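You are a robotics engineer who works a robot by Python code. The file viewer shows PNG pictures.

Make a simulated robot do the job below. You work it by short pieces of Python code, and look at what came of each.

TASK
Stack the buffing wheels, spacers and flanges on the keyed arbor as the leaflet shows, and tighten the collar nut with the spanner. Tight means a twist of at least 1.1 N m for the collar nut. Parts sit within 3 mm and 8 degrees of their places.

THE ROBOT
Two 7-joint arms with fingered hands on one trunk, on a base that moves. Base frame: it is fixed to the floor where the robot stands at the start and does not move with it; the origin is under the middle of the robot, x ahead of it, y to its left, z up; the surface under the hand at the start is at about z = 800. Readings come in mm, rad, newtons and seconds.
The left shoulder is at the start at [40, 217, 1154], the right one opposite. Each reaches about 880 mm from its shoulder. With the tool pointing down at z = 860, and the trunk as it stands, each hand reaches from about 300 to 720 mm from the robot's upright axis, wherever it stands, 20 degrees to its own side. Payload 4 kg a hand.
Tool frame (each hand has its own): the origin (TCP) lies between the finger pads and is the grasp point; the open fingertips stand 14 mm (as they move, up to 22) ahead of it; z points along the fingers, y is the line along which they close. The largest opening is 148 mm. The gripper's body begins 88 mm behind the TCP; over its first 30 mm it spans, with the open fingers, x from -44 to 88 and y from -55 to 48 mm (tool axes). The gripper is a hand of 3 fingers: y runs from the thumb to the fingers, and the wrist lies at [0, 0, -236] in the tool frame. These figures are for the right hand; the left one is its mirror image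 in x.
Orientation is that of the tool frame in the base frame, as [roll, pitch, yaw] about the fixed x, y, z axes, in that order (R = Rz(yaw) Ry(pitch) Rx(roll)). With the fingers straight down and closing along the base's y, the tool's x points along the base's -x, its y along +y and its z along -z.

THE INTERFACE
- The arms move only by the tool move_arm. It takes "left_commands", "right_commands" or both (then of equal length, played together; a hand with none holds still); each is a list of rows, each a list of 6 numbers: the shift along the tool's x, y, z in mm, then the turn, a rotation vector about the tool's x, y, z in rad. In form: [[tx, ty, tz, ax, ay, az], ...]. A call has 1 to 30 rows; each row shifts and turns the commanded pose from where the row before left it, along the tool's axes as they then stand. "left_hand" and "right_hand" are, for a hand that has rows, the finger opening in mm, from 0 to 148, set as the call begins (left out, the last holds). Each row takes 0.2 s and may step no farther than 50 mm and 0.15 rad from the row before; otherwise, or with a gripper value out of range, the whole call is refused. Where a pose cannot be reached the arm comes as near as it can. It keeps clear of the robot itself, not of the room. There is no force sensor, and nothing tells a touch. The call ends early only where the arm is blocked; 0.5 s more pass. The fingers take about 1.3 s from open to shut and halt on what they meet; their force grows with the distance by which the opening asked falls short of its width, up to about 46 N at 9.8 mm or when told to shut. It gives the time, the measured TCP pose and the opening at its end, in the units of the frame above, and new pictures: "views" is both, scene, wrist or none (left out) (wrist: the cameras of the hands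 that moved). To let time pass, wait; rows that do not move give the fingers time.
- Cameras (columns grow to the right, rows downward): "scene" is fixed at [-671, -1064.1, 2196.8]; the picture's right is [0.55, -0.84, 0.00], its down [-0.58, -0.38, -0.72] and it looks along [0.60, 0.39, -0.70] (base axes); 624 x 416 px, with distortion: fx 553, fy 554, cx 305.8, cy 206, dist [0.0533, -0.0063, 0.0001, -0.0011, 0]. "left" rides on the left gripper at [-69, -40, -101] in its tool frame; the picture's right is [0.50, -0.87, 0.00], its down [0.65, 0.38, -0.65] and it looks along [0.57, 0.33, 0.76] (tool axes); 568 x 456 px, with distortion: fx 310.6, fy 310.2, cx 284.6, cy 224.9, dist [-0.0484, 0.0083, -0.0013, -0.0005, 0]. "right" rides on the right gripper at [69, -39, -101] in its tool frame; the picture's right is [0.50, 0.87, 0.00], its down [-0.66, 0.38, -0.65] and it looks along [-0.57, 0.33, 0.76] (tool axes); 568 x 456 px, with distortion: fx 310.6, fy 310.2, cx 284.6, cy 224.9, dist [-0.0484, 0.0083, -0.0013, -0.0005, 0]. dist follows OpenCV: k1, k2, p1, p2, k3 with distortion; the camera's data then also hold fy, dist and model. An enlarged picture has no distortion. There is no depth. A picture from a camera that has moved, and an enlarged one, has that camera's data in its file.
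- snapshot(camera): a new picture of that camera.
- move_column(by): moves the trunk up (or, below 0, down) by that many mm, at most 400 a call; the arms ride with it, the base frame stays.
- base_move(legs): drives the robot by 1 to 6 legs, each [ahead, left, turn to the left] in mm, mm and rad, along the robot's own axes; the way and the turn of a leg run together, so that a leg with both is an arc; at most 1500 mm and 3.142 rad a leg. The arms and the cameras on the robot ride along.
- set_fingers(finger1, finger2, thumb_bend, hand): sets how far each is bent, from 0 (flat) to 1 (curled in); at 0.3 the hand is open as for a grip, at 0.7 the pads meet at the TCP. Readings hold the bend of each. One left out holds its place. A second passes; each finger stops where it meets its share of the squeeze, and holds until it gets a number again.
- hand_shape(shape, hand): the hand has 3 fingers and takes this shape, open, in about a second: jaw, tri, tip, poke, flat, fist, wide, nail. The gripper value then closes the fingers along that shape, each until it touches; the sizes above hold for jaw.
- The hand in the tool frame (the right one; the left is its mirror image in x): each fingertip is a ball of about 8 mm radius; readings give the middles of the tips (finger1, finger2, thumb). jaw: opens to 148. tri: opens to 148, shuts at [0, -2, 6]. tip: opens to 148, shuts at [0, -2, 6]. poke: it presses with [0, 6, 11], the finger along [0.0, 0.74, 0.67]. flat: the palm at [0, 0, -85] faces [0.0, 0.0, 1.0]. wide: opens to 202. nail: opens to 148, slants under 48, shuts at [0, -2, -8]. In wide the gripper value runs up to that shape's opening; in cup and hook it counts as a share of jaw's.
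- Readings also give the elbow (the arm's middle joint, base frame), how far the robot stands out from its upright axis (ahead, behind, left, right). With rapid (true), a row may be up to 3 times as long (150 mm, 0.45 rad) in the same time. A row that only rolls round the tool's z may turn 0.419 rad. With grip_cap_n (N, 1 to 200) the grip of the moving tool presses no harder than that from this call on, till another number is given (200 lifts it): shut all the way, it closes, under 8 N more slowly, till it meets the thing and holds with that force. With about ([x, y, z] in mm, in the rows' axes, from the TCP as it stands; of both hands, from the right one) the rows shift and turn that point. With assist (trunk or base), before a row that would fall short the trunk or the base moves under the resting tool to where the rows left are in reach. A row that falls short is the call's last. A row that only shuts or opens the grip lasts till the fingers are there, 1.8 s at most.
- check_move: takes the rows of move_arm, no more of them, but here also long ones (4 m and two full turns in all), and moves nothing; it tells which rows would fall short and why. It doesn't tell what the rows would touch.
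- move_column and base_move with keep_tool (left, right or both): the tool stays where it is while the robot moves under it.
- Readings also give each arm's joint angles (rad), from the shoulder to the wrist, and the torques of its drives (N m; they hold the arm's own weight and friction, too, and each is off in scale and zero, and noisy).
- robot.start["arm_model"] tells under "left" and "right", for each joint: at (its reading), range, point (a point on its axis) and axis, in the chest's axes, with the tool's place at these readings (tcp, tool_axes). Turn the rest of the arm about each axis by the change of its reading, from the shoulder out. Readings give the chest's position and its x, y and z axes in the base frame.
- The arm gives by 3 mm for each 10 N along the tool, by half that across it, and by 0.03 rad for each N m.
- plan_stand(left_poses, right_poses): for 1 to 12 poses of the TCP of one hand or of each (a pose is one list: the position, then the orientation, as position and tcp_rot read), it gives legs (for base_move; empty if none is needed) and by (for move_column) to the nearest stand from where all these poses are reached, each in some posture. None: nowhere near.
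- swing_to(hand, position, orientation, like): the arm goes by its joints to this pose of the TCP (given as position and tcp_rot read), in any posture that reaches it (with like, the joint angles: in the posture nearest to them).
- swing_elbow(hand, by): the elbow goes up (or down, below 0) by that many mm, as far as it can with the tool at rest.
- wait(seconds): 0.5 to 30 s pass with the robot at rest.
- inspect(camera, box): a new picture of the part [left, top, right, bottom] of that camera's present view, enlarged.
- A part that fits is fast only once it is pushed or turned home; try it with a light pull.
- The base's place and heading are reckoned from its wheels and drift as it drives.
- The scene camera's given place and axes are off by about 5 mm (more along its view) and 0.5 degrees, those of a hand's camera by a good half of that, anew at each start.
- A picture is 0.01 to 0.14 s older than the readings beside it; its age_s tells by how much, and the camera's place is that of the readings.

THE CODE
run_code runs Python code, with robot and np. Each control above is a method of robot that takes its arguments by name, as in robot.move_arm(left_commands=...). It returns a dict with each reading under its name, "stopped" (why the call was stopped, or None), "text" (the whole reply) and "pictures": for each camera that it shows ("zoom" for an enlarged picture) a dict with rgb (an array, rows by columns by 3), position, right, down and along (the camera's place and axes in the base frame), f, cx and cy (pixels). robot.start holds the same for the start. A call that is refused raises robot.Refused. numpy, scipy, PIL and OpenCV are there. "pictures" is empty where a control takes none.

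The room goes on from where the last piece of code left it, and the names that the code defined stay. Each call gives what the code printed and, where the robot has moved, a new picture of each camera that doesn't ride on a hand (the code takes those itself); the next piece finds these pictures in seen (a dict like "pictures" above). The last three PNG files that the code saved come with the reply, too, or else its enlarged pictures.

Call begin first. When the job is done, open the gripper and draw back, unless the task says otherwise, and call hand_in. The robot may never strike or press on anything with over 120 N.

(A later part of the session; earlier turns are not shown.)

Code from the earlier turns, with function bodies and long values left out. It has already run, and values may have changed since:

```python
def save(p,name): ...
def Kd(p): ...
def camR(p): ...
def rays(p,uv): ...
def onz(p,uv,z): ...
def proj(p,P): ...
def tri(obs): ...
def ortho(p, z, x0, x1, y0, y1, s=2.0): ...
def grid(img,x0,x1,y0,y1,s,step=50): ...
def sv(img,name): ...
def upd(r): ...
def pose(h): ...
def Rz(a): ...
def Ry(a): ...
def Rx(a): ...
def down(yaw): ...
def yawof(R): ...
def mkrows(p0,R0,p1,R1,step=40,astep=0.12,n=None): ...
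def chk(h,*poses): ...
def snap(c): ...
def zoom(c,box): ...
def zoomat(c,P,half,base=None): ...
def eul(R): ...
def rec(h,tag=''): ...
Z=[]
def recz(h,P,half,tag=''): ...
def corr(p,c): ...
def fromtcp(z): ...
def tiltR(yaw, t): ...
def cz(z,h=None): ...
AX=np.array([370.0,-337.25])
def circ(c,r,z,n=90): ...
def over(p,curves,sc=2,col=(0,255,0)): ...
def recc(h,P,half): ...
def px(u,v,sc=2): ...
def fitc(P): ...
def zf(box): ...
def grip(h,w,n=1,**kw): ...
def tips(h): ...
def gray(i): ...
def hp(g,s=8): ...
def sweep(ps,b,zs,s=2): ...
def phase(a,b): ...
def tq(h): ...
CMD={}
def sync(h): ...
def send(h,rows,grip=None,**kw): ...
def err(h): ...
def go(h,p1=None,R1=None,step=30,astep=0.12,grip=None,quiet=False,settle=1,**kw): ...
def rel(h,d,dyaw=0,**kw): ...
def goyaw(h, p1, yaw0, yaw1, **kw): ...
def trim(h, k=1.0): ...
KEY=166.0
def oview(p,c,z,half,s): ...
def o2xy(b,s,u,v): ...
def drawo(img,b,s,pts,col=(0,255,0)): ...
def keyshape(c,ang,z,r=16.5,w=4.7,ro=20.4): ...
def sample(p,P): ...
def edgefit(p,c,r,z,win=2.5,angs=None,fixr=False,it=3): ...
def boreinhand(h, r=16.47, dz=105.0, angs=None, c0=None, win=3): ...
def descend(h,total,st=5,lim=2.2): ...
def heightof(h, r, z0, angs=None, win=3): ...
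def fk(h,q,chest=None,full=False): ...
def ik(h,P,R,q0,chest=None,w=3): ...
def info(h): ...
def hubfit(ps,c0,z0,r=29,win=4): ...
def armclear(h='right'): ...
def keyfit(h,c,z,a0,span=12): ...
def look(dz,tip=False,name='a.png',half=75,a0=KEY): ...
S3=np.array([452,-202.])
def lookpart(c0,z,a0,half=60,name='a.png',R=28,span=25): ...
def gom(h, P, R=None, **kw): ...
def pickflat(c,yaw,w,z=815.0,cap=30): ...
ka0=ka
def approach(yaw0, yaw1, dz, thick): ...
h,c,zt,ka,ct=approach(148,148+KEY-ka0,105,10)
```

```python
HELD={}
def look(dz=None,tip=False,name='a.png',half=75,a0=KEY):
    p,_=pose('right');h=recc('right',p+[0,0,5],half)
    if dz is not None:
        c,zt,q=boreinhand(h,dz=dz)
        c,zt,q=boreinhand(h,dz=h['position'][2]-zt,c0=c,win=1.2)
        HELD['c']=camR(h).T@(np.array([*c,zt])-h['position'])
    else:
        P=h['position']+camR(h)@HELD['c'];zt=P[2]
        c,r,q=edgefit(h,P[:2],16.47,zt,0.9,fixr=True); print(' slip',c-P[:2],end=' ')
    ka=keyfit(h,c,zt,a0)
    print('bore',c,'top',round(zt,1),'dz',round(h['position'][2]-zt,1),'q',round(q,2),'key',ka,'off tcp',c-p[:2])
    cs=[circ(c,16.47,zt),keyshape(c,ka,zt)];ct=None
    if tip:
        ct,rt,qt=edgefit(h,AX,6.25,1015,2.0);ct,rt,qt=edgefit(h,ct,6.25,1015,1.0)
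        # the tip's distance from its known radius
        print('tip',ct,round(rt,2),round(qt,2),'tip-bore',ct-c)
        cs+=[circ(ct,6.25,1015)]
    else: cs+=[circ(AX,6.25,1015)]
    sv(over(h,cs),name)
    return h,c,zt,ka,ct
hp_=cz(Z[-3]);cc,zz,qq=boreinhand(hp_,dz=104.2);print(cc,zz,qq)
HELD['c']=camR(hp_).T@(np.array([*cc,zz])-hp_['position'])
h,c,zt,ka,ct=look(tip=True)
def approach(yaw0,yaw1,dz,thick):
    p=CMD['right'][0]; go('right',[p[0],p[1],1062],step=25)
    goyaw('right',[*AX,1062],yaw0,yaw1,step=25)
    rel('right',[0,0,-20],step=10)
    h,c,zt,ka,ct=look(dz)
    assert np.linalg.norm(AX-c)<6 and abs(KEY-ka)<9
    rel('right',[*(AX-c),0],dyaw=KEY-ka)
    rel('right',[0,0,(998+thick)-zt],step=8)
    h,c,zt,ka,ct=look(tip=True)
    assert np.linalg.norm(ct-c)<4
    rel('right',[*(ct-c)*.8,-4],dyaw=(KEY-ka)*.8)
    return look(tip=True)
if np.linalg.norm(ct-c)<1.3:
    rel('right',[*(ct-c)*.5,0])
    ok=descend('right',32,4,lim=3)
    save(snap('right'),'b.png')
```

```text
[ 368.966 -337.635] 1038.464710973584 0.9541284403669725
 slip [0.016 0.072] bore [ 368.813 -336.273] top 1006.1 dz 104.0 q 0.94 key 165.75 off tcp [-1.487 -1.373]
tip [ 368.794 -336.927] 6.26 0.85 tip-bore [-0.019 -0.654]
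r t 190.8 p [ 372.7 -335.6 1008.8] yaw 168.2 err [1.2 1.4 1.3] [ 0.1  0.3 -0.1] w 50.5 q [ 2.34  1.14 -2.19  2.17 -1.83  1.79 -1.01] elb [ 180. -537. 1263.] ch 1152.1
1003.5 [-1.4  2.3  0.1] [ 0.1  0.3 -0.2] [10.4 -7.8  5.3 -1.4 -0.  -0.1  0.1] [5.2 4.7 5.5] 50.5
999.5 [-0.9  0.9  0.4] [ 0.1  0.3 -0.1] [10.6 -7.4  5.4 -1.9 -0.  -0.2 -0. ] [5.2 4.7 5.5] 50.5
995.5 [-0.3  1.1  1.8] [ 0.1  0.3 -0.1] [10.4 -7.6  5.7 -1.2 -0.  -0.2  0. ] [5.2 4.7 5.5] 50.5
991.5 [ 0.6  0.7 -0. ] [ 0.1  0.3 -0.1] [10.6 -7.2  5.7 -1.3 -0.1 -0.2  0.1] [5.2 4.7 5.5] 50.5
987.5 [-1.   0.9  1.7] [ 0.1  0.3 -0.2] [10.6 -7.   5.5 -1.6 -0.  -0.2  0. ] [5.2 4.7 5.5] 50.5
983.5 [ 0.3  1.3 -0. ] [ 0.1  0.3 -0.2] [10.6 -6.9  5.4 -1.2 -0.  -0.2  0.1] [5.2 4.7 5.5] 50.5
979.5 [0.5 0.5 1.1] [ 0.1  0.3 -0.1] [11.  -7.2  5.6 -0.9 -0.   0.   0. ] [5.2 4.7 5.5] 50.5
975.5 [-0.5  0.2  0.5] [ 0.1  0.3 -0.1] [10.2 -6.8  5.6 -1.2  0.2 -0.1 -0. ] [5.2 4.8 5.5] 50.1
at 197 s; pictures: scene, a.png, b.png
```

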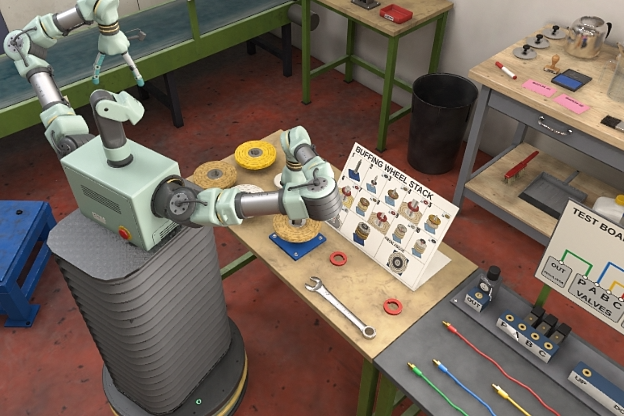

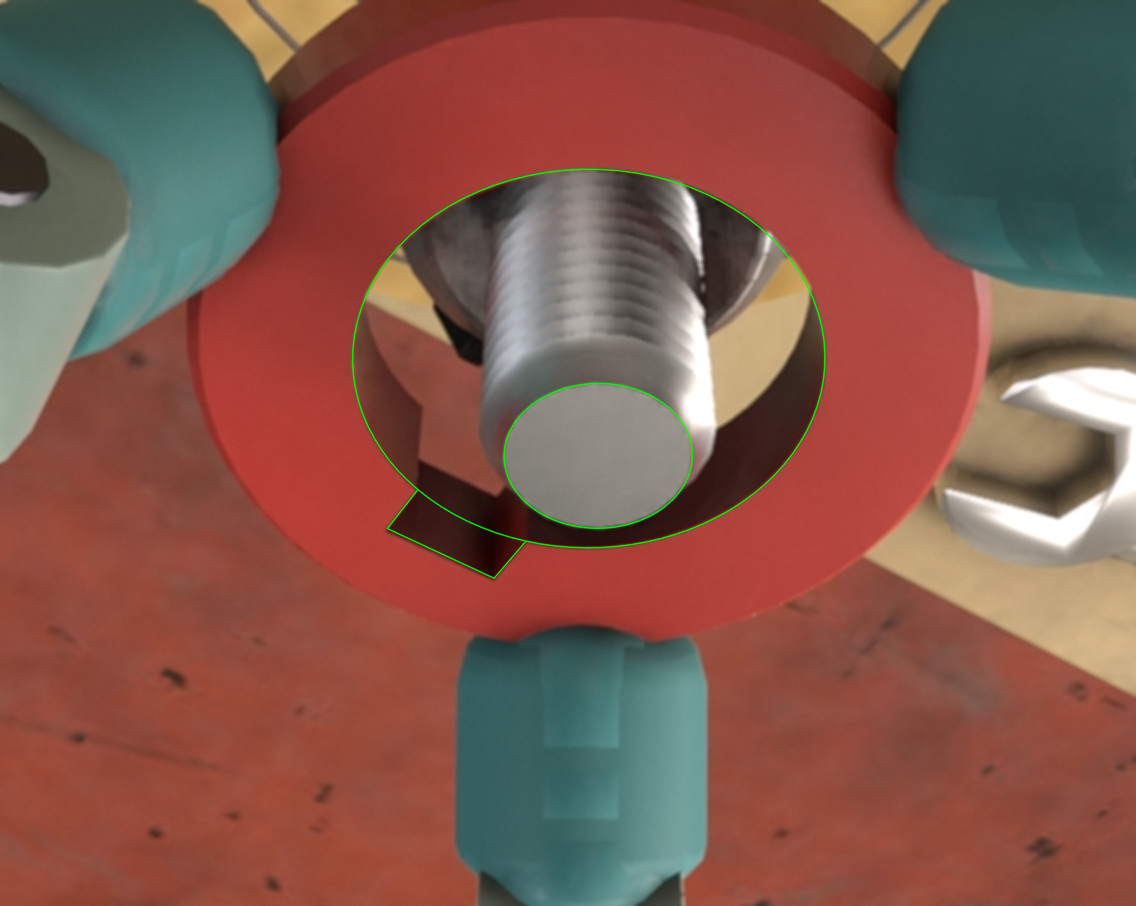

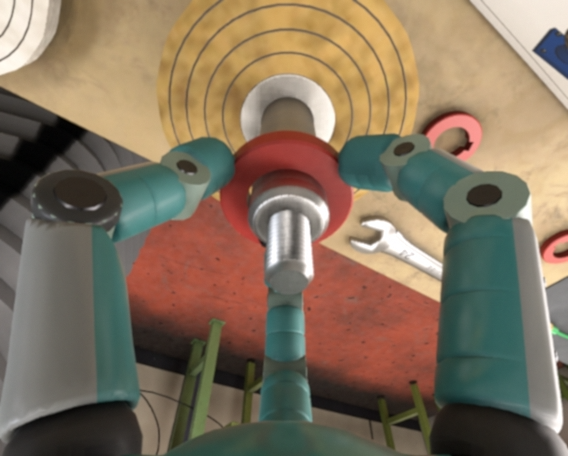

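```python
def camangs(span=85):
    a=yawof(pose('right')[1])+210; return np.arange(a-span,a+span,3)
ok=descend('right',CMD['right'][0][2]-935,8,lim=3)
assert ok
grip('right',76,3); tips('right')
upd(robot.wait(seconds=0.5))
h=recc('right',[*AX,900],90)
sv(over(h,[circ(AX,27.2,900),circ(AX,16.47,900)]),'a.png')
rel('right',[0,0,125],step=25)
go('right',[480,-150,1060],down(120))
go('right',[570,10,980],down(120)); print(armclear())
YW=np.array([620,32.])
h=recc('right',[*YW,845],75)
x=onz(h,(284,226),845);print(x)
save(h,'b.png');save(rec('right'),'c.png')
```

```text
968.8 [-1.1  1.2  0.6] [ 0.1  0.3 -0.2] [10.5 -7.3  5.7 -1.6  0.1 -0.2  0.1] [5.2 5.2 5.5] 50.1
962.0 [-0.1  2.   0.1] [ 0.1  0.3 -0.1] [10.5 -6.4  5.5 -0.8  0.  -0.2  0.1] [5.2 5.2 5.5] 50.1
955.3 [-0.8  1.5 -0.3] [ 0.1  0.3 -0.1] [10.5 -6.4  5.4 -0.7  0.1 -0.2  0. ] [5.2 5.2 5.5] 50.1
948.5 [-0.8  1.5  0.4] [ 0.1  0.3 -0.1] [11.1 -6.   5.9 -0.5  0.2 -0.   0. ] [5.2 5.2 5.5] 50.1
941.8 [-1.   0.3  0. ] [ 0.2  0.4 -0.2] [10.7 -5.8  5.6 -1.3 -0.  -0.2 -0. ] [5.2 5.2 5.5] 50.1
935.0 [-1.1  2.1  1.7] [ 0.2  0.3 -0.2] [10.5 -5.6  5.5 -0.6 -0.  -0.2  0.1] [5.2 5.2 5.5] 50.1
w 75.6 bend [0.5, 0.5, 0.5] r [45.435 45.918 45.9  ] z [6.1 5.7 6.3]
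r t 206.4 p [ 372.  -333.3 1060.6] yaw 168.0 err [0.5 3.7 0.6] [ 0.2  0.2 -0.3] w 75.6 q [ 2.36  1.13 -2.05  2.1  -1.83  2.   -1.12] elb [ 174. -535. 1272.] ch 1149.5
r t 209.3 p [ 481.  -149.7 1059.7] yaw 119.8 err [ 1.   0.3 -0.3] [-0.   0.4 -0.2] w 75.7 q [ 2.07  0.56 -1.84  1.74 -1.73  1.83  0.01] elb [ 328. -387. 1302.] ch 1152.1
r t 211.5 p [568.    9.8 979.7] yaw 119.8 err [-2.  -0.2 -0.3] [-0.   0.4 -0.2] w 75.7 q [ 1.84  0.06 -1.85  1.14 -1.75  1.75 -0.04] elb [ 395. -212. 1242.] ch 1151.5
249
[604.847  45.897 845.   ]
at 211 s; pictures: scene, a.png, b.png, c.png
```

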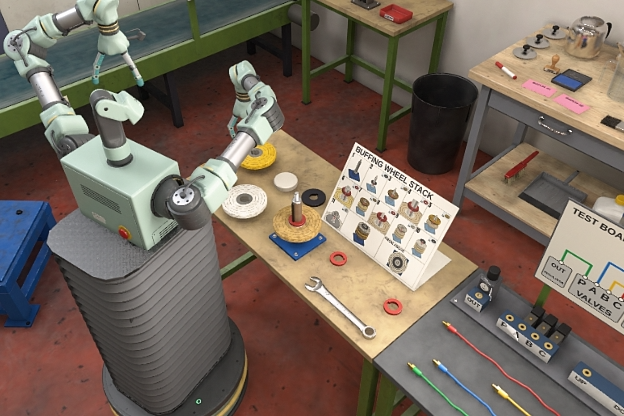

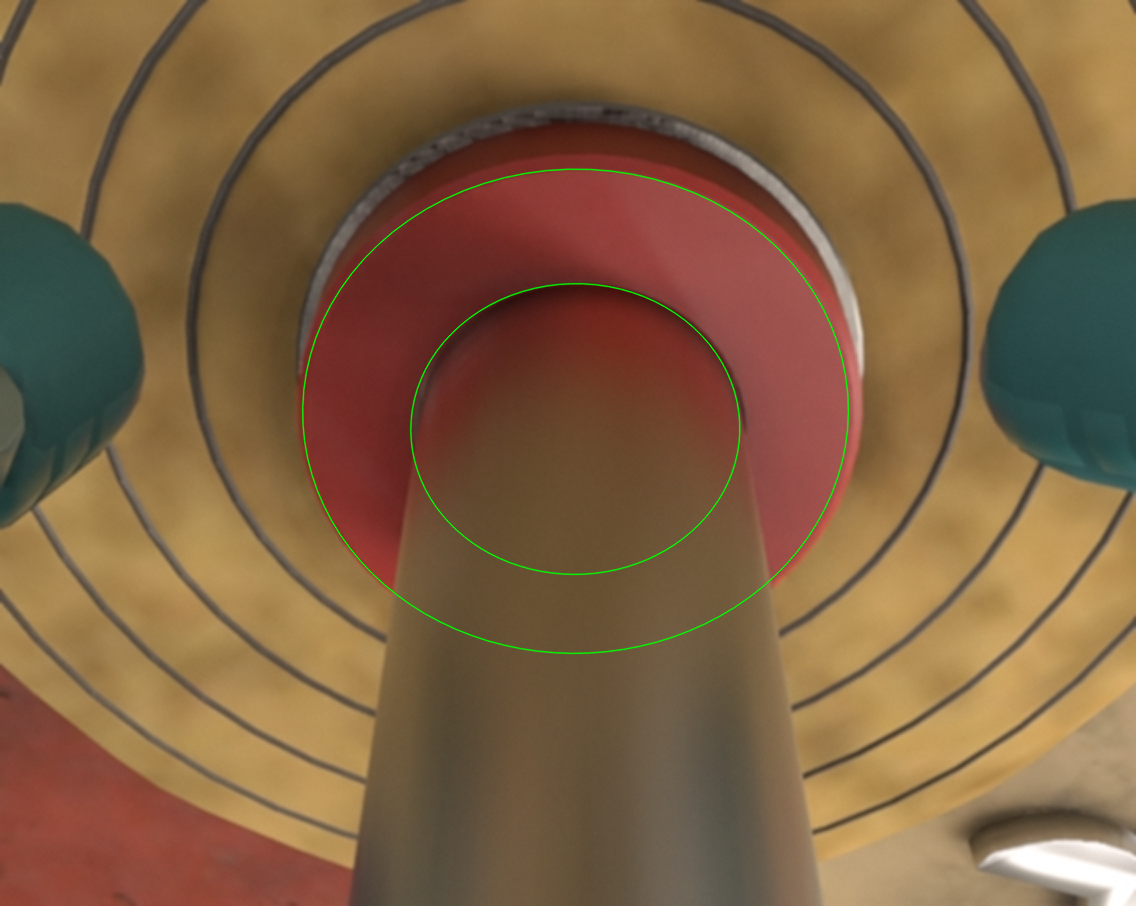

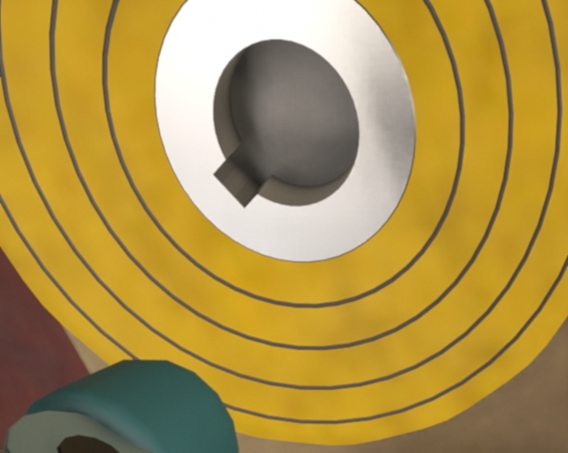

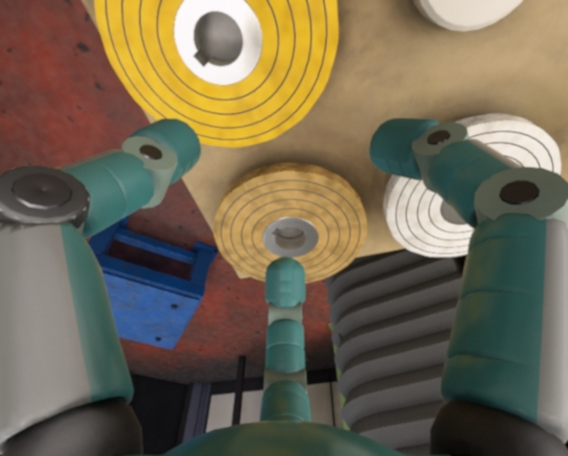

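```python
def wheelfit(h,uv,a0,name='a.png',span=30):
    c=onz(h,uv,845)[:2] if len(uv)==2 and uv[0]<570 and name!='xy' else uv
    c,r,q=edgefit(h,c,16.47,845,3);ka=keyfit(h,c,845,a0,span);print(c,r,q,ka)
    sv(over(h,[circ(c,r,845),keyshape(c,ka,845),circ(c,80,843)]),name); return c,ka
YW,kaY=wheelfit(h,(286,122),110)
for yaw in (60,110):
    chk('right',([*YW,930],down(yaw)),([*YW,836],down(yaw)))
```

```text
[621.445  32.362] 16.562666218248335 1.0 100.75
every row is in reach
right fingertips at the last pose, as now bent (base frame): [[585.0, 11.0, 830.0], [624.0, 80.0, 832.0], [664.0, 11.0, 831.0]]
every row is in reach
right fingertips at the last pose, as now bent (base frame): [[616.0, -11.0, 830.0], [589.0, 63.0, 831.0], [668.0, 50.0, 831.0]]
at 211 s; pictures: scene, a.png
```

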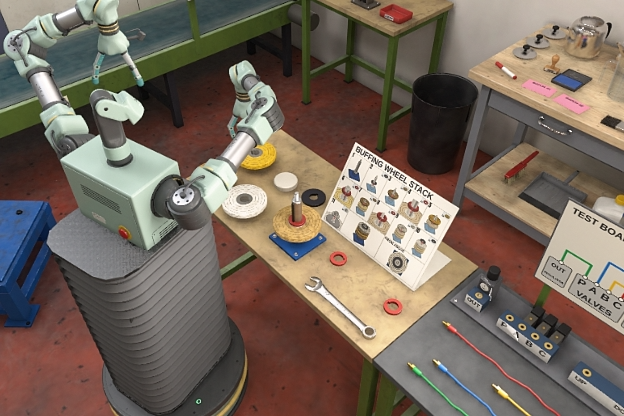

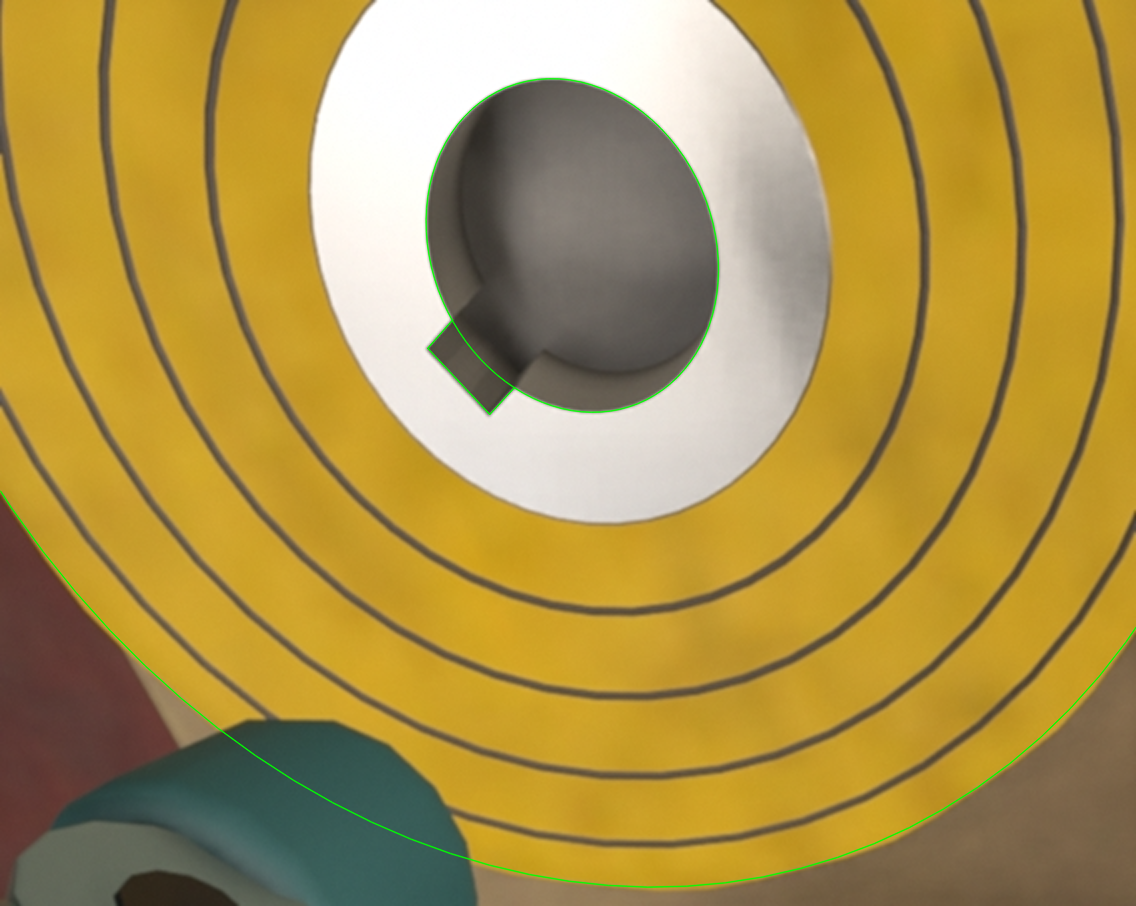

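```python
def pickwheel(c,yaw,z=836.5):
    upd(robot.hand_shape(shape='wide',hand='right'))
    go('right',[*c,925],down(yaw),grip=192);print(armclear())
    go('right',[*c,875],step=20);a=armclear();print(a);tips('right');assert a>125
    p=cz(rec('right'));c1,r,q=edgefit(p,c,29.3,845,3);print(c1,r,q)
    assert np.linalg.norm(c1-c)<4
    c=(c+c1)/2
    go('right',[*(c-.7*err('right')[0][:2]),z],step=12);print(armclear())
    grip('right',172)
    grip('right',140,grip_cap_n=35);grip('right',140,2);tips('right');info('right')
    save(snap('right'),'a.png')
    rel('right',[0,0,24],step=6);tips('right')
    save(snap('right'),'b.png')
pickwheel(YW,73)
```

```text
r t 215.2 p [622.1  33.  924.4] yaw 72.8 err [ 0.7  0.6 -0.6] [-0.1  0.3 -0.2] w 192.3 q [ 1.68 -0.14 -1.89  0.65 -1.78  1.76  0.51] elb [ 396. -139. 1185.] ch 1151.4
252
r t 216.2 p [621.2  33.2 874.5] yaw 72.7 err [-0.2  0.8 -0.5] [-0.1  0.4 -0.3] w 192.3 q [ 1.6  -0.14 -1.89  0.64 -1.8   1.68  0.55] elb [ 399. -134. 1154.] ch 1151.3
238
w 192.3 bend [0.11, 0.1, 0.05] r [104.102 104.896 104.207] z [-8.2 -8.  -8.9]
[622.898  31.759] 29.485905028556157 0.8583333333333333
r t 217.5 p [623.4  31.6 835.4] yaw 72.8 err [ 1.1  0.1 -1.1] [-0.1  0.4 -0.2] w 192.3 q [ 1.52 -0.17 -1.9   0.56 -1.81  1.63  0.53] elb [ 395. -127. 1126.] ch 1151.3
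233
w 141.8 bend [0.28, 0.29, 0.32] r [84.593 83.356 85.8  ] z [2.7 3.7 3.2]
r t 221.4 p [623.3  31.3 835.4] yaw 72.7 err [ 1.  -0.2 -1.1] [-0.1  0.3 -0.3] w 141.8 q [ 1.52 -0.17 -1.9   0.56 -1.81  1.63  0.53] elb [ 394. -129. 1126.] ch 1151.4
r t 223.1 p [623.3  31.8 860.3] yaw 72.8 err [ 1.   0.3 -0.2] [-0.1  0.3 -0.2] w 147.1 q [ 1.57 -0.16 -1.9   0.6  -1.8   1.66  0.53] elb [ 397. -134. 1140.] ch 1151.3
w 147.1 bend [0.28, 0.29, 0.32] r [84.593 83.356 86.301] z [2.7 3.7 3.4]
at 223 s; pictures: scene, a.png, b.png
```

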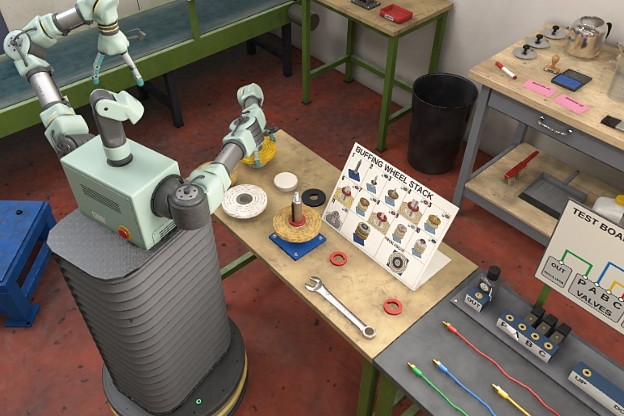

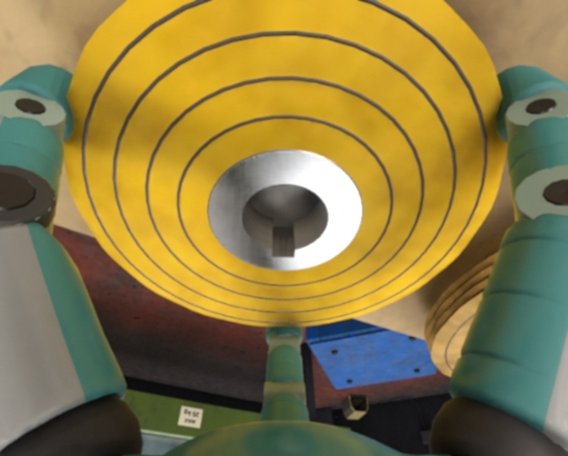

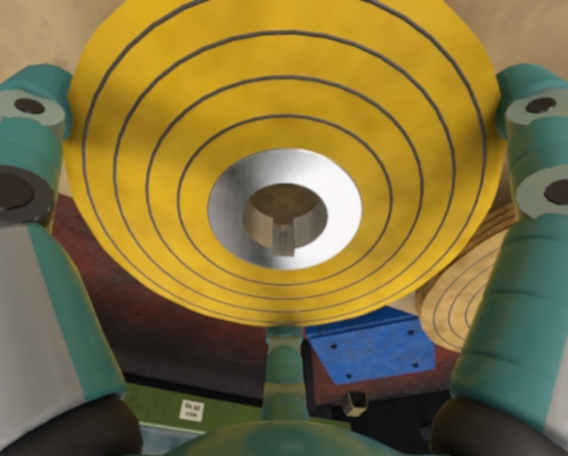

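```python
rel('right',[0,0,45],step=20)
go('right',[550,-70,1000],step=25)
h,c,zt,ka,ct=approach(73,73+KEY-kaY,92,20)
```

```text
r t 224.5 p [623.2  33.2 905.3] yaw 72.7 err [ 0.9  1.7 -0.2] [-0.1  0.4 -0.3] w 147.3 q [ 1.65 -0.15 -1.9   0.63 -1.78  1.73  0.52] elb [ 398. -134. 1170.] ch 1151.3
r t 227.7 p [ 550.8  -69.3 1000.7] yaw 72.7 err [0.8 0.7 0.7] [-0.1  0.3 -0.3] w 146.3 q [ 1.9   0.3  -1.84  1.4  -1.78  1.76  0.8 ] elb [ 383. -295. 1261.] ch 1151.8
r t 229.1 p [ 551.6  -69.9 1062.2] yaw 72.7 err [1.6 0.1 0.2] [-0.1  0.3 -0.3] w 146.5 q [ 2.    0.27 -1.84  1.32 -1.73  1.87  0.69] elb [ 373. -290. 1296.] ch 1151.8
r t 233.5 p [ 369.3 -337.7 1062.2] yaw 138.0 err [-0.7 -0.5  0.2] [ 0.1  0.4 -0.2] w 146.5 q [ 2.36  1.14 -2.04  2.11 -1.84  2.01 -0.6 ] elb [ 174. -539. 1268.] ch 1152.0
r t 234.7 p [ 369.6 -336.  1044. ] yaw 138.0 err [-0.4  1.2  2. ] [ 0.1  0.4 -0.2] w 146.6 q [ 2.34  1.15 -2.07  2.13 -1.84  1.95 -0.56] elb [ 174. -537. 1264.] ch 1152.1
bore [ 371.743 -336.087] top 1053.3 dz 90.9 q 0.98 key 166.75 off tcp [ 2.143 -0.087]
r t 235.8 p [ 368.  -337.8 1042.3] yaw 137.5 err [-0.3  0.6  0.3] [ 0.2  0.4 -0. ] w 146.5 q [ 2.34  1.15 -2.07  2.13 -1.84  1.95 -0.56] elb [ 176. -541. 1261.] ch 1152.1
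r t 237.6 p [ 368.1 -336.1 1007.1] yaw 137.5 err [-0.2  2.3  0.4] [ 0.2  0.4 -0. ] w 146.5 q [ 2.25  1.18 -2.08  2.18 -1.88  1.87 -0.49] elb [ 177. -541. 1248.] ch 1152.1
 slip [-0.156 -0.131] bore [ 370.61  -337.609] top 1017.7 dz 90.9 q 0.98 key 166.25 off tcp [ 2.51  -1.509]
tip [ 370.41  -337.577] 6.26 0.96 tip-bore [-0.2    0.031]
r t 238.7 p [ 369.1 -337.8 1003.1] yaw 137.5 err [1.  0.6 0.4] [0.2 0.4 0.2] w 146.5 q [ 2.24  1.18 -2.08  2.18 -1.89  1.86 -0.48] elb [ 175. -542. 1244.] ch 1152.1
 slip [-0.208 -0.209] bore [ 369.794 -337.497] top 1012.7 dz 91.1 q 0.96 key 166.25 off tcp [0.694 0.303]
tip [ 370.028 -336.746] 6.2 0.82 tip-bore [0.233 0.751]
at 239 s; pictures: scene, a.png
```

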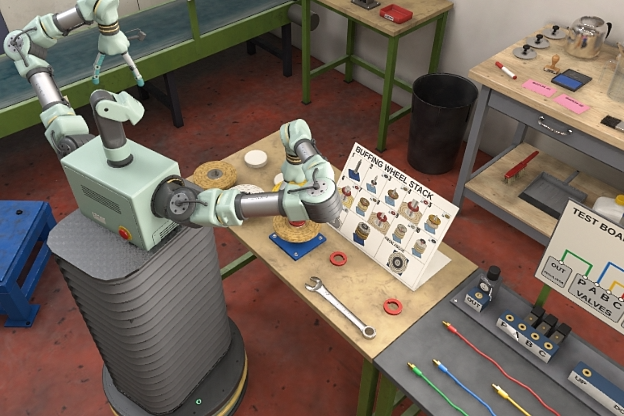

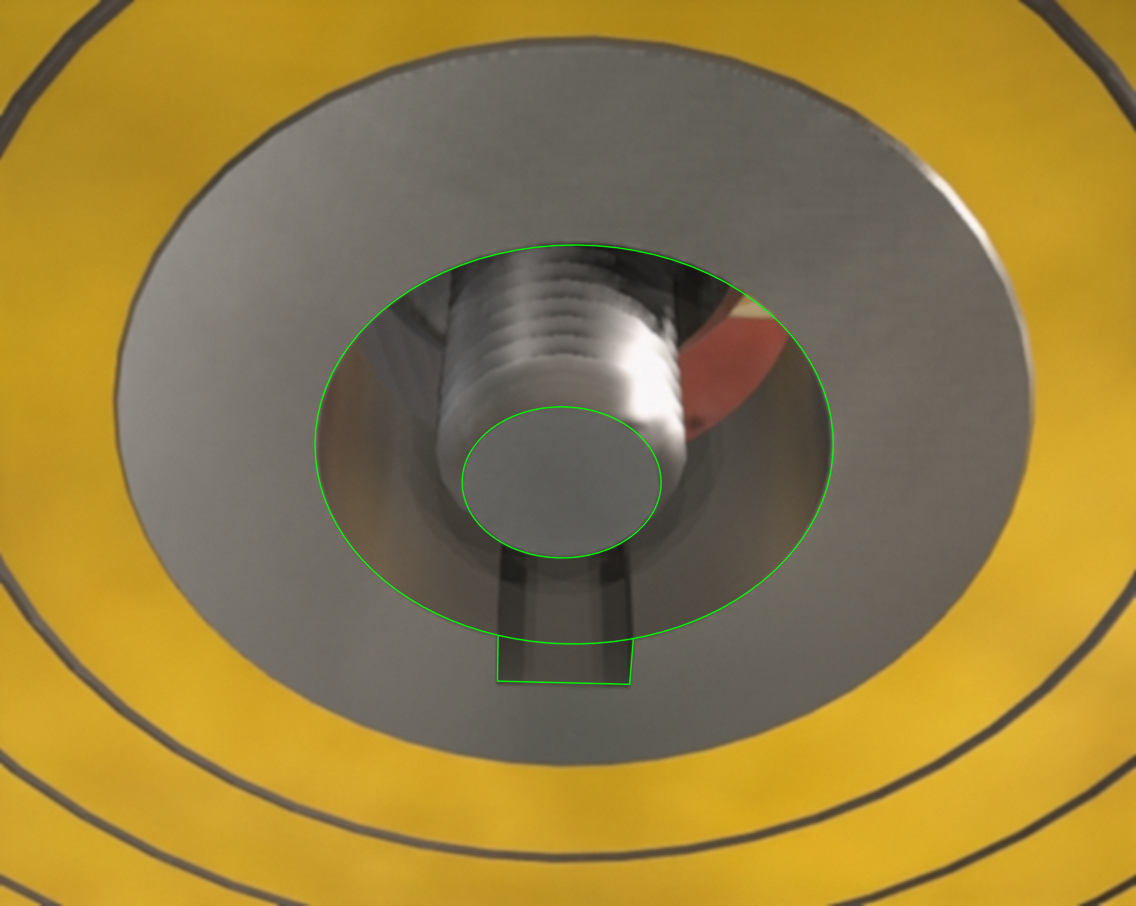

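```python
rel('right',[*(ct-c)*.6,0])
assert descend('right',28,4,lim=3)
assert descend('right',CMD['right'][0][2]-935,8,lim=3)
save(snap('right'),'b.png')
grip('right',178,3); tips('right')
upd(robot.wait(seconds=0.5))
h=recc('right',[*AX,920],110)
print(heightof(h,29.3,920,angs=camangs()))
sv(over(h,[circ(AX,29.3,920),circ(AX,80,918),circ(AX,16.47,920)]),'a.png')
```

```text
r t 239.7 p [ 368.9 -337.8 1003.1] yaw 137.5 err [0.7 0.1 0.4] [0.2 0.4 0.2] w 146.5 q [ 2.24  1.18 -2.08  2.18 -1.89  1.86 -0.48] elb [ 176. -546. 1243.] ch 1152.1
998.7 [-0.1  0.9  0.4] [0.2 0.4 0.2] [10.8 -7.   6.  -1.3 -0.1 -0.2  0.1] [3.1 2.2 3.8] 146.5
994.7 [0.5 0.4 0.1] [ 0.2  0.2 -0.2] [ 9.6 -6.4  5.3 -0.7  0.4  0.2  0. ] [3.3 2.1 3.1] 148.0
990.7 [0.7 0.9 1.2] [ 0.2  0.2 -0.2] [10.3 -6.8  5.7 -1.3  0.3  0.2  0. ] [2.8 3.2 4.5] 147.9
986.7 [2.6 0.7 1.4] [ 0.3  0.1 -0.2] [10.3 -6.   5.1 -0.8  0.4  0.6  0. ] [2.8 3.2 4.5] 146.8
982.7 [1.6 0.2 0.8] [ 0.2  0.2 -0.3] [10.2 -6.8  5.7 -0.2  0.6  0.5  0. ] [2.8 3.2 4.5] 141.7
978.7 [1.4 0.4 1.1] [ 0.2  0.2 -0.3] [10.6 -6.2  5.1 -0.4  0.5  0.6  0. ] [2.8 3.  3.4] 146.6
974.7 [1.2 0.8 0.9] [ 0.3  0.1 -0.3] [10.2 -5.9  5.  -0.5  0.6  0.6  0. ] [2.8 2.6 4.1] 147.0
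966.8 [1.4 0.1 0.6] [ 0.2  0.2 -0.3] [ 9.9 -6.6  5.2 -0.1  0.7  0.6  0. ] [2.8 2.6 4.1] 141.6
958.8 [1.3 1.2 0.5] [ 0.1  0.2 -0.3] [10.2 -5.4  4.9 -0.   0.6  0.6  0. ] [2.9 2.6 4.1] 146.8
950.9 [ 1.4  0.6 -0.1] [ 0.2  0.2 -0.3] [10.4 -6.2  5.6 -0.4  0.5  0.3  0. ] [2.9 2.6 4.1] 141.2
942.9 [ 2.2  1.2 -0. ] [ 0.2  0.2 -0.3] [10.  -5.   4.9  0.1  0.6  0.5  0. ] [2.9 2.6 4.1] 146.8
935.0 [2.4 0.3 1.3] [ 0.1  0.2 -0.2] [10.1 -5.   5.   0.   0.7  0.5  0. ] [2.9 2.6 4.1] 146.7
w 178.7 bend [0.17, 0.17, 0.11] r [97.089 97.33  96.7  ] z [-3.1 -3.7 -3.7]
(np.float64(921.5), np.float64(28.87), 0.82)
at 255 s; pictures: scene, b.png, a.png
```

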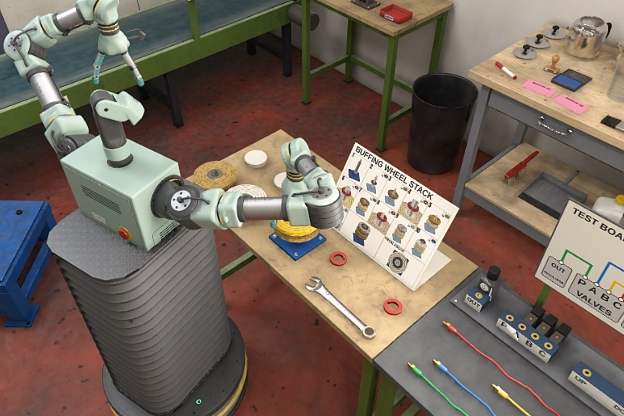

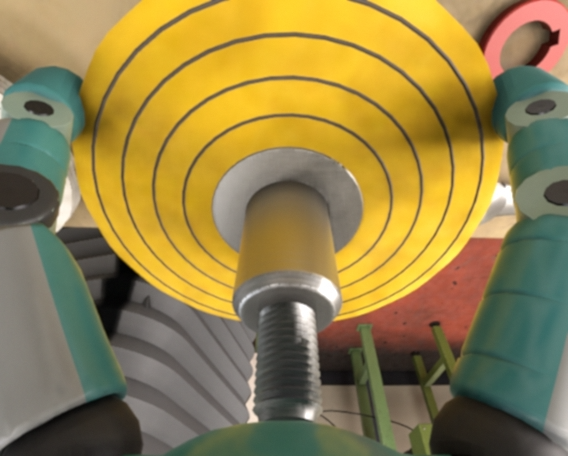

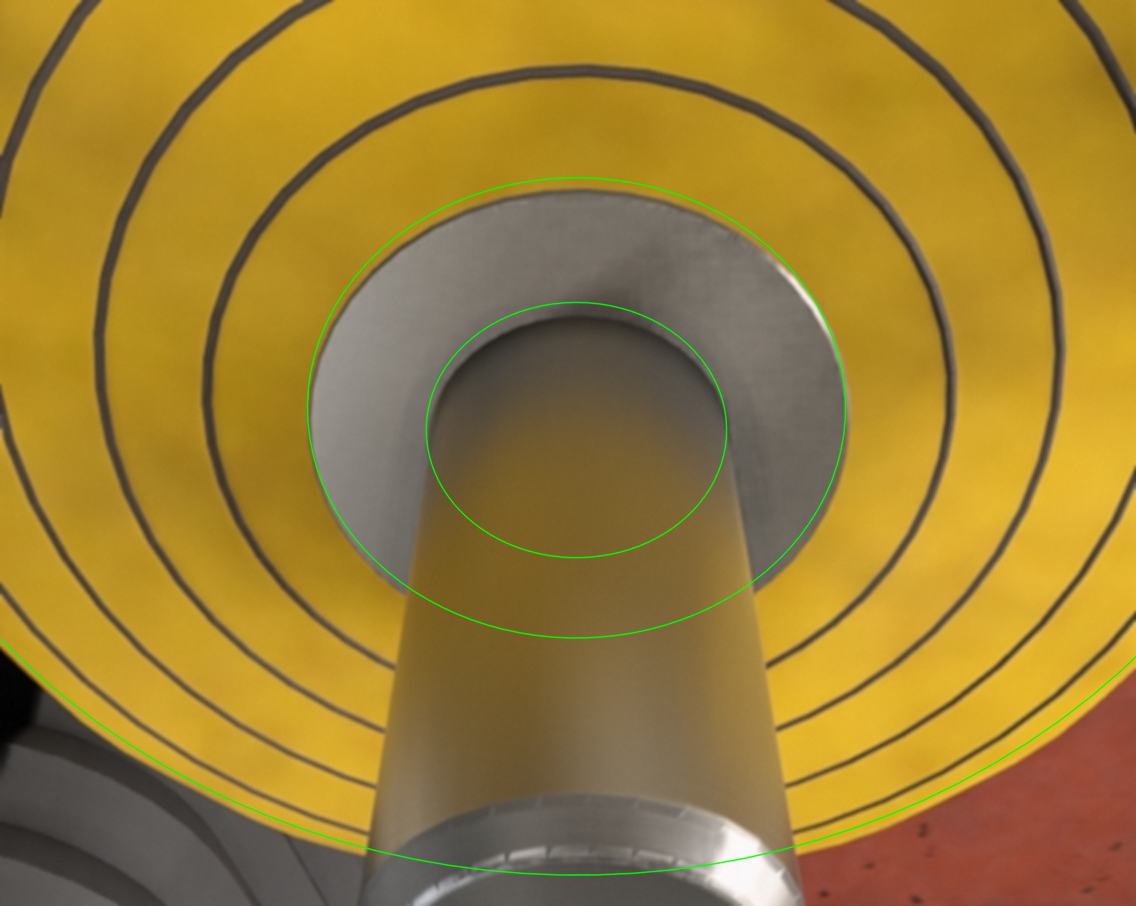

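```python
rel('right',[0,0,125],step=25)
upd(robot.hand_shape(shape='jaw',hand='right'))
S1=np.array([370.5,-499.])
chk('right',([*S1,1060],down(120)),([*S1,930],down(120)),([*S1,815],down(120)))
go('right',[*S1,1060],down(120),grip=76)
go('right',[*S1,930],down(120));print(armclear())
h,c,ka0=lookpart(S1,810,-78)
```

```text
r t 256.1 p [ 367.6 -336.5 1061.1] yaw 137.1 err [-0.6  1.4  1.1] [ 0.2  0.3 -0.2] w 178.6 q [ 2.35  1.14 -2.03  2.12 -1.84  2.01 -0.58] elb [ 172. -540. 1268.] ch 1152.9
every row is in reach
right fingertips at the last pose, as now bent (base frame): [[373.0, -582.0, 808.0], [301.0, -458.0, 808.0], [444.0, -459.0, 808.0]]
r t 259.0 p [ 370.7 -499.4 1058.9] yaw 119.9 err [ 0.2 -0.4 -1.1] [ 0.2  0.4 -0.1] w 75.0 q [ 2.49  1.38 -2.17  1.78 -2.21  2.33 -1.  ] elb [ 111. -570. 1218.] ch 1151.4
r t 260.5 p [ 371.1 -499.1  930.7] yaw 119.9 err [ 0.6 -0.1  0.7] [ 0.2  0.4 -0.1] w 76.2 q [ 2.16  1.47 -2.17  1.88 -2.12  1.88 -0.73] elb [ 100. -578. 1173.] ch 1151.4
222
centre [ 367.646 -497.788] r 16.56 q 0.98 key -79.5 tcp [ 371.1 -499.1  930.7]
at 261 s; pictures: scene, a.png
```

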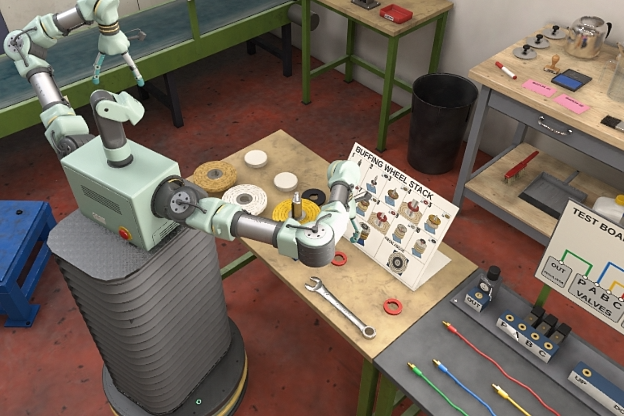

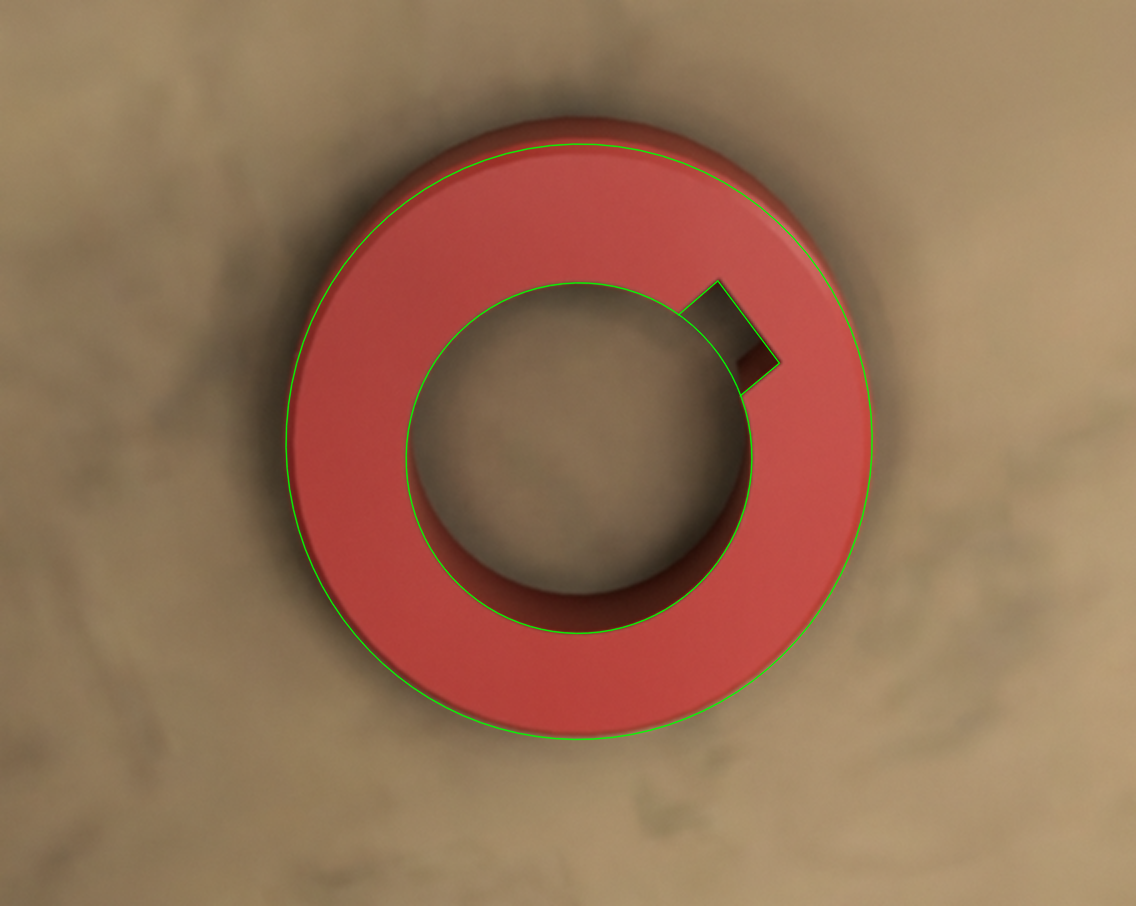

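```python
pickflat(c+[0.5,-0.3],120,36)
```

```text
r t 261.9 p [ 367.6 -495.7  859.6] yaw 119.9 err [-0.5  2.4 -0.4] [ 0.2  0.3 -0.1] w 76.2 q [ 1.98  1.46 -2.2   1.88 -2.07  1.6  -0.59] elb [ 105. -577. 1161.] ch 1151.4
arm 178
r t 263.1 p [ 367.7 -498.9  825.8] yaw 120.0 err [-0.8  0.9 -0.2] [ 0.2  0.5 -0. ] w 76.2 q [ 1.88  1.44 -2.22  1.85 -2.05  1.46 -0.54] elb [ 113. -577. 1159.] ch 1151.4
r t 264.2 p [ 368.7 -498.6  814.7] yaw 119.9 err [-0.1  0.7 -0.4] [ 0.1  0.3 -0.1] w 76.3 q [ 1.84  1.43 -2.22  1.84 -2.04  1.42 -0.52] elb [ 121. -574. 1153.] ch 1151.4
arm 163
w 50.3 bend [0.56, 0.57, 0.57] r [33.479 32.293 30.208] z [5.  6.2 4.9]
r t 267.1 p [ 368.7 -497.8  835.6] yaw 119.9 err [-0.1  1.5 -3.5] [ 0.4  0.3 -0.1] w 50.4 q [ 1.9   1.45 -2.19  1.86 -2.06  1.51 -0.56] elb [ 112. -572. 1157.] ch 1151.4
w 50.4 bend [0.56, 0.57, 0.57] r [34.9   32.757 30.208] z [5.2 5.3 4.9]
at 267 s; pictures: scene, a.png, b.png
```

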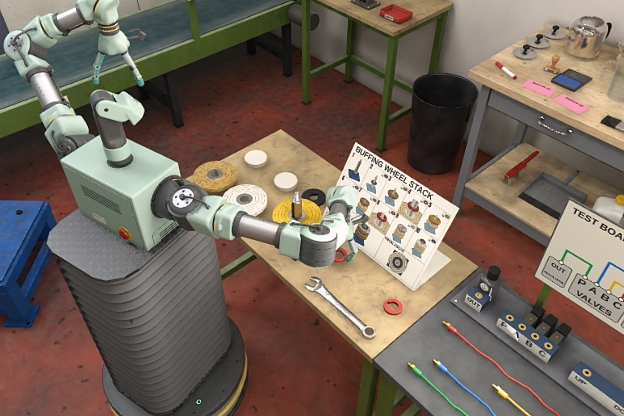

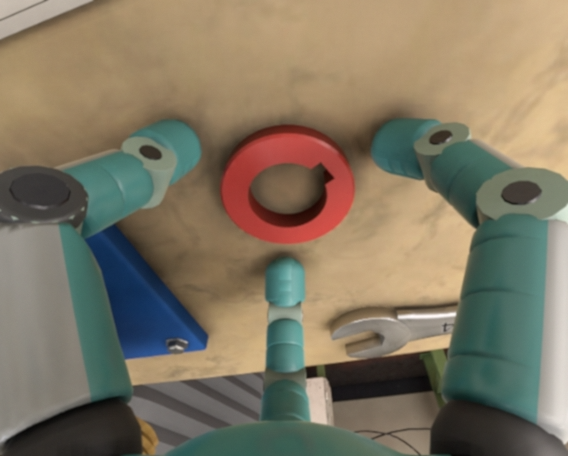

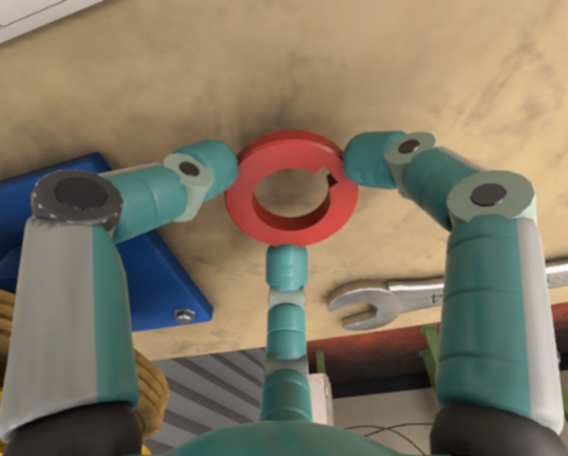

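```python
h,c,zt,ka,ct=approach(120,120+KEY-ka0-360,105,10)
```

```text
r t 269.6 p [ 368.4 -499.7 1062.2] yaw 119.9 err [-0.4 -0.4  0.2] [ 0.4  0.3 -0.1] w 50.5 q [ 2.33  1.4  -1.96  1.78 -2.3   2.44 -1.07] elb [ 114. -570. 1206.] ch 1151.3
r t 273.6 p [ 370.8 -334.9 1062.1] yaw 5.3 err [0.8 2.4 0.1] [-0.1  0.3 -0.2] w 51.0 q [ 1.94  1.17 -1.5   2.1  -2.1   2.35  1.59] elb [ 199. -543. 1217.] ch 1149.9
r t 274.4 p [ 370.3 -335.3 1043.2] yaw 5.4 err [0.3 2.  1.2] [-0.1  0.3 -0.1] w 51.0 q [ 1.92  1.18 -1.53  2.13 -2.08  2.27  1.64] elb [ 196. -543. 1212.] ch 1150.0
bore [ 369.958 -334.04 ] top 1041.3 dz 105.0 q 0.9 key 165.25 off tcp [-0.342  1.26 ]
r t 274.9 p [ 371.8 -338.7 1043.1] yaw 6.1 err [1.8 1.8 1.1] [-0.1  0.3 -0.2] w 50.6 q [ 1.92  1.19 -1.54  2.13 -2.08  2.27  1.62] elb [ 195. -544. 1210.] ch 1150.0
r t 276.4 p [ 370.2 -340.8 1009.8] yaw 6.1 err [ 0.2 -0.3  1.1] [-0.2  0.3 -0.2] w 50.6 q [ 1.83  1.21 -1.54  2.16 -2.1   2.18  1.68] elb [ 190. -547. 1193.] ch 1150.0
 slip [-0.013 -0.064] bore [ 371.093 -337.593] top 1006.9 dz 104.9 q 0.88 key 165.5 off tcp [0.893 3.207]
tip [ 372.182 -337.436] 6.25 0.92 tip-bore [1.089 0.157]
r t 277.0 p [ 372.9 -339.5 1005.1] yaw 6.6 err [2.  0.8 0.4] [-0.1  0.4 -0.1] w 50.6 q [ 1.82  1.21 -1.54  2.16 -2.1   2.16  1.67] elb [ 191. -544. 1190.] ch 1150.0
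 slip [-0.01  -0.063] bore [ 370.924 -337.027] top 1003.0 dz 105.1 q 0.76 key 166.25 off tcp [-1.976  2.473]
tip [ 371.243 -336.348] 6.28 0.93 tip-bore [0.32  0.679]
at 277 s; pictures: scene, a.png
```

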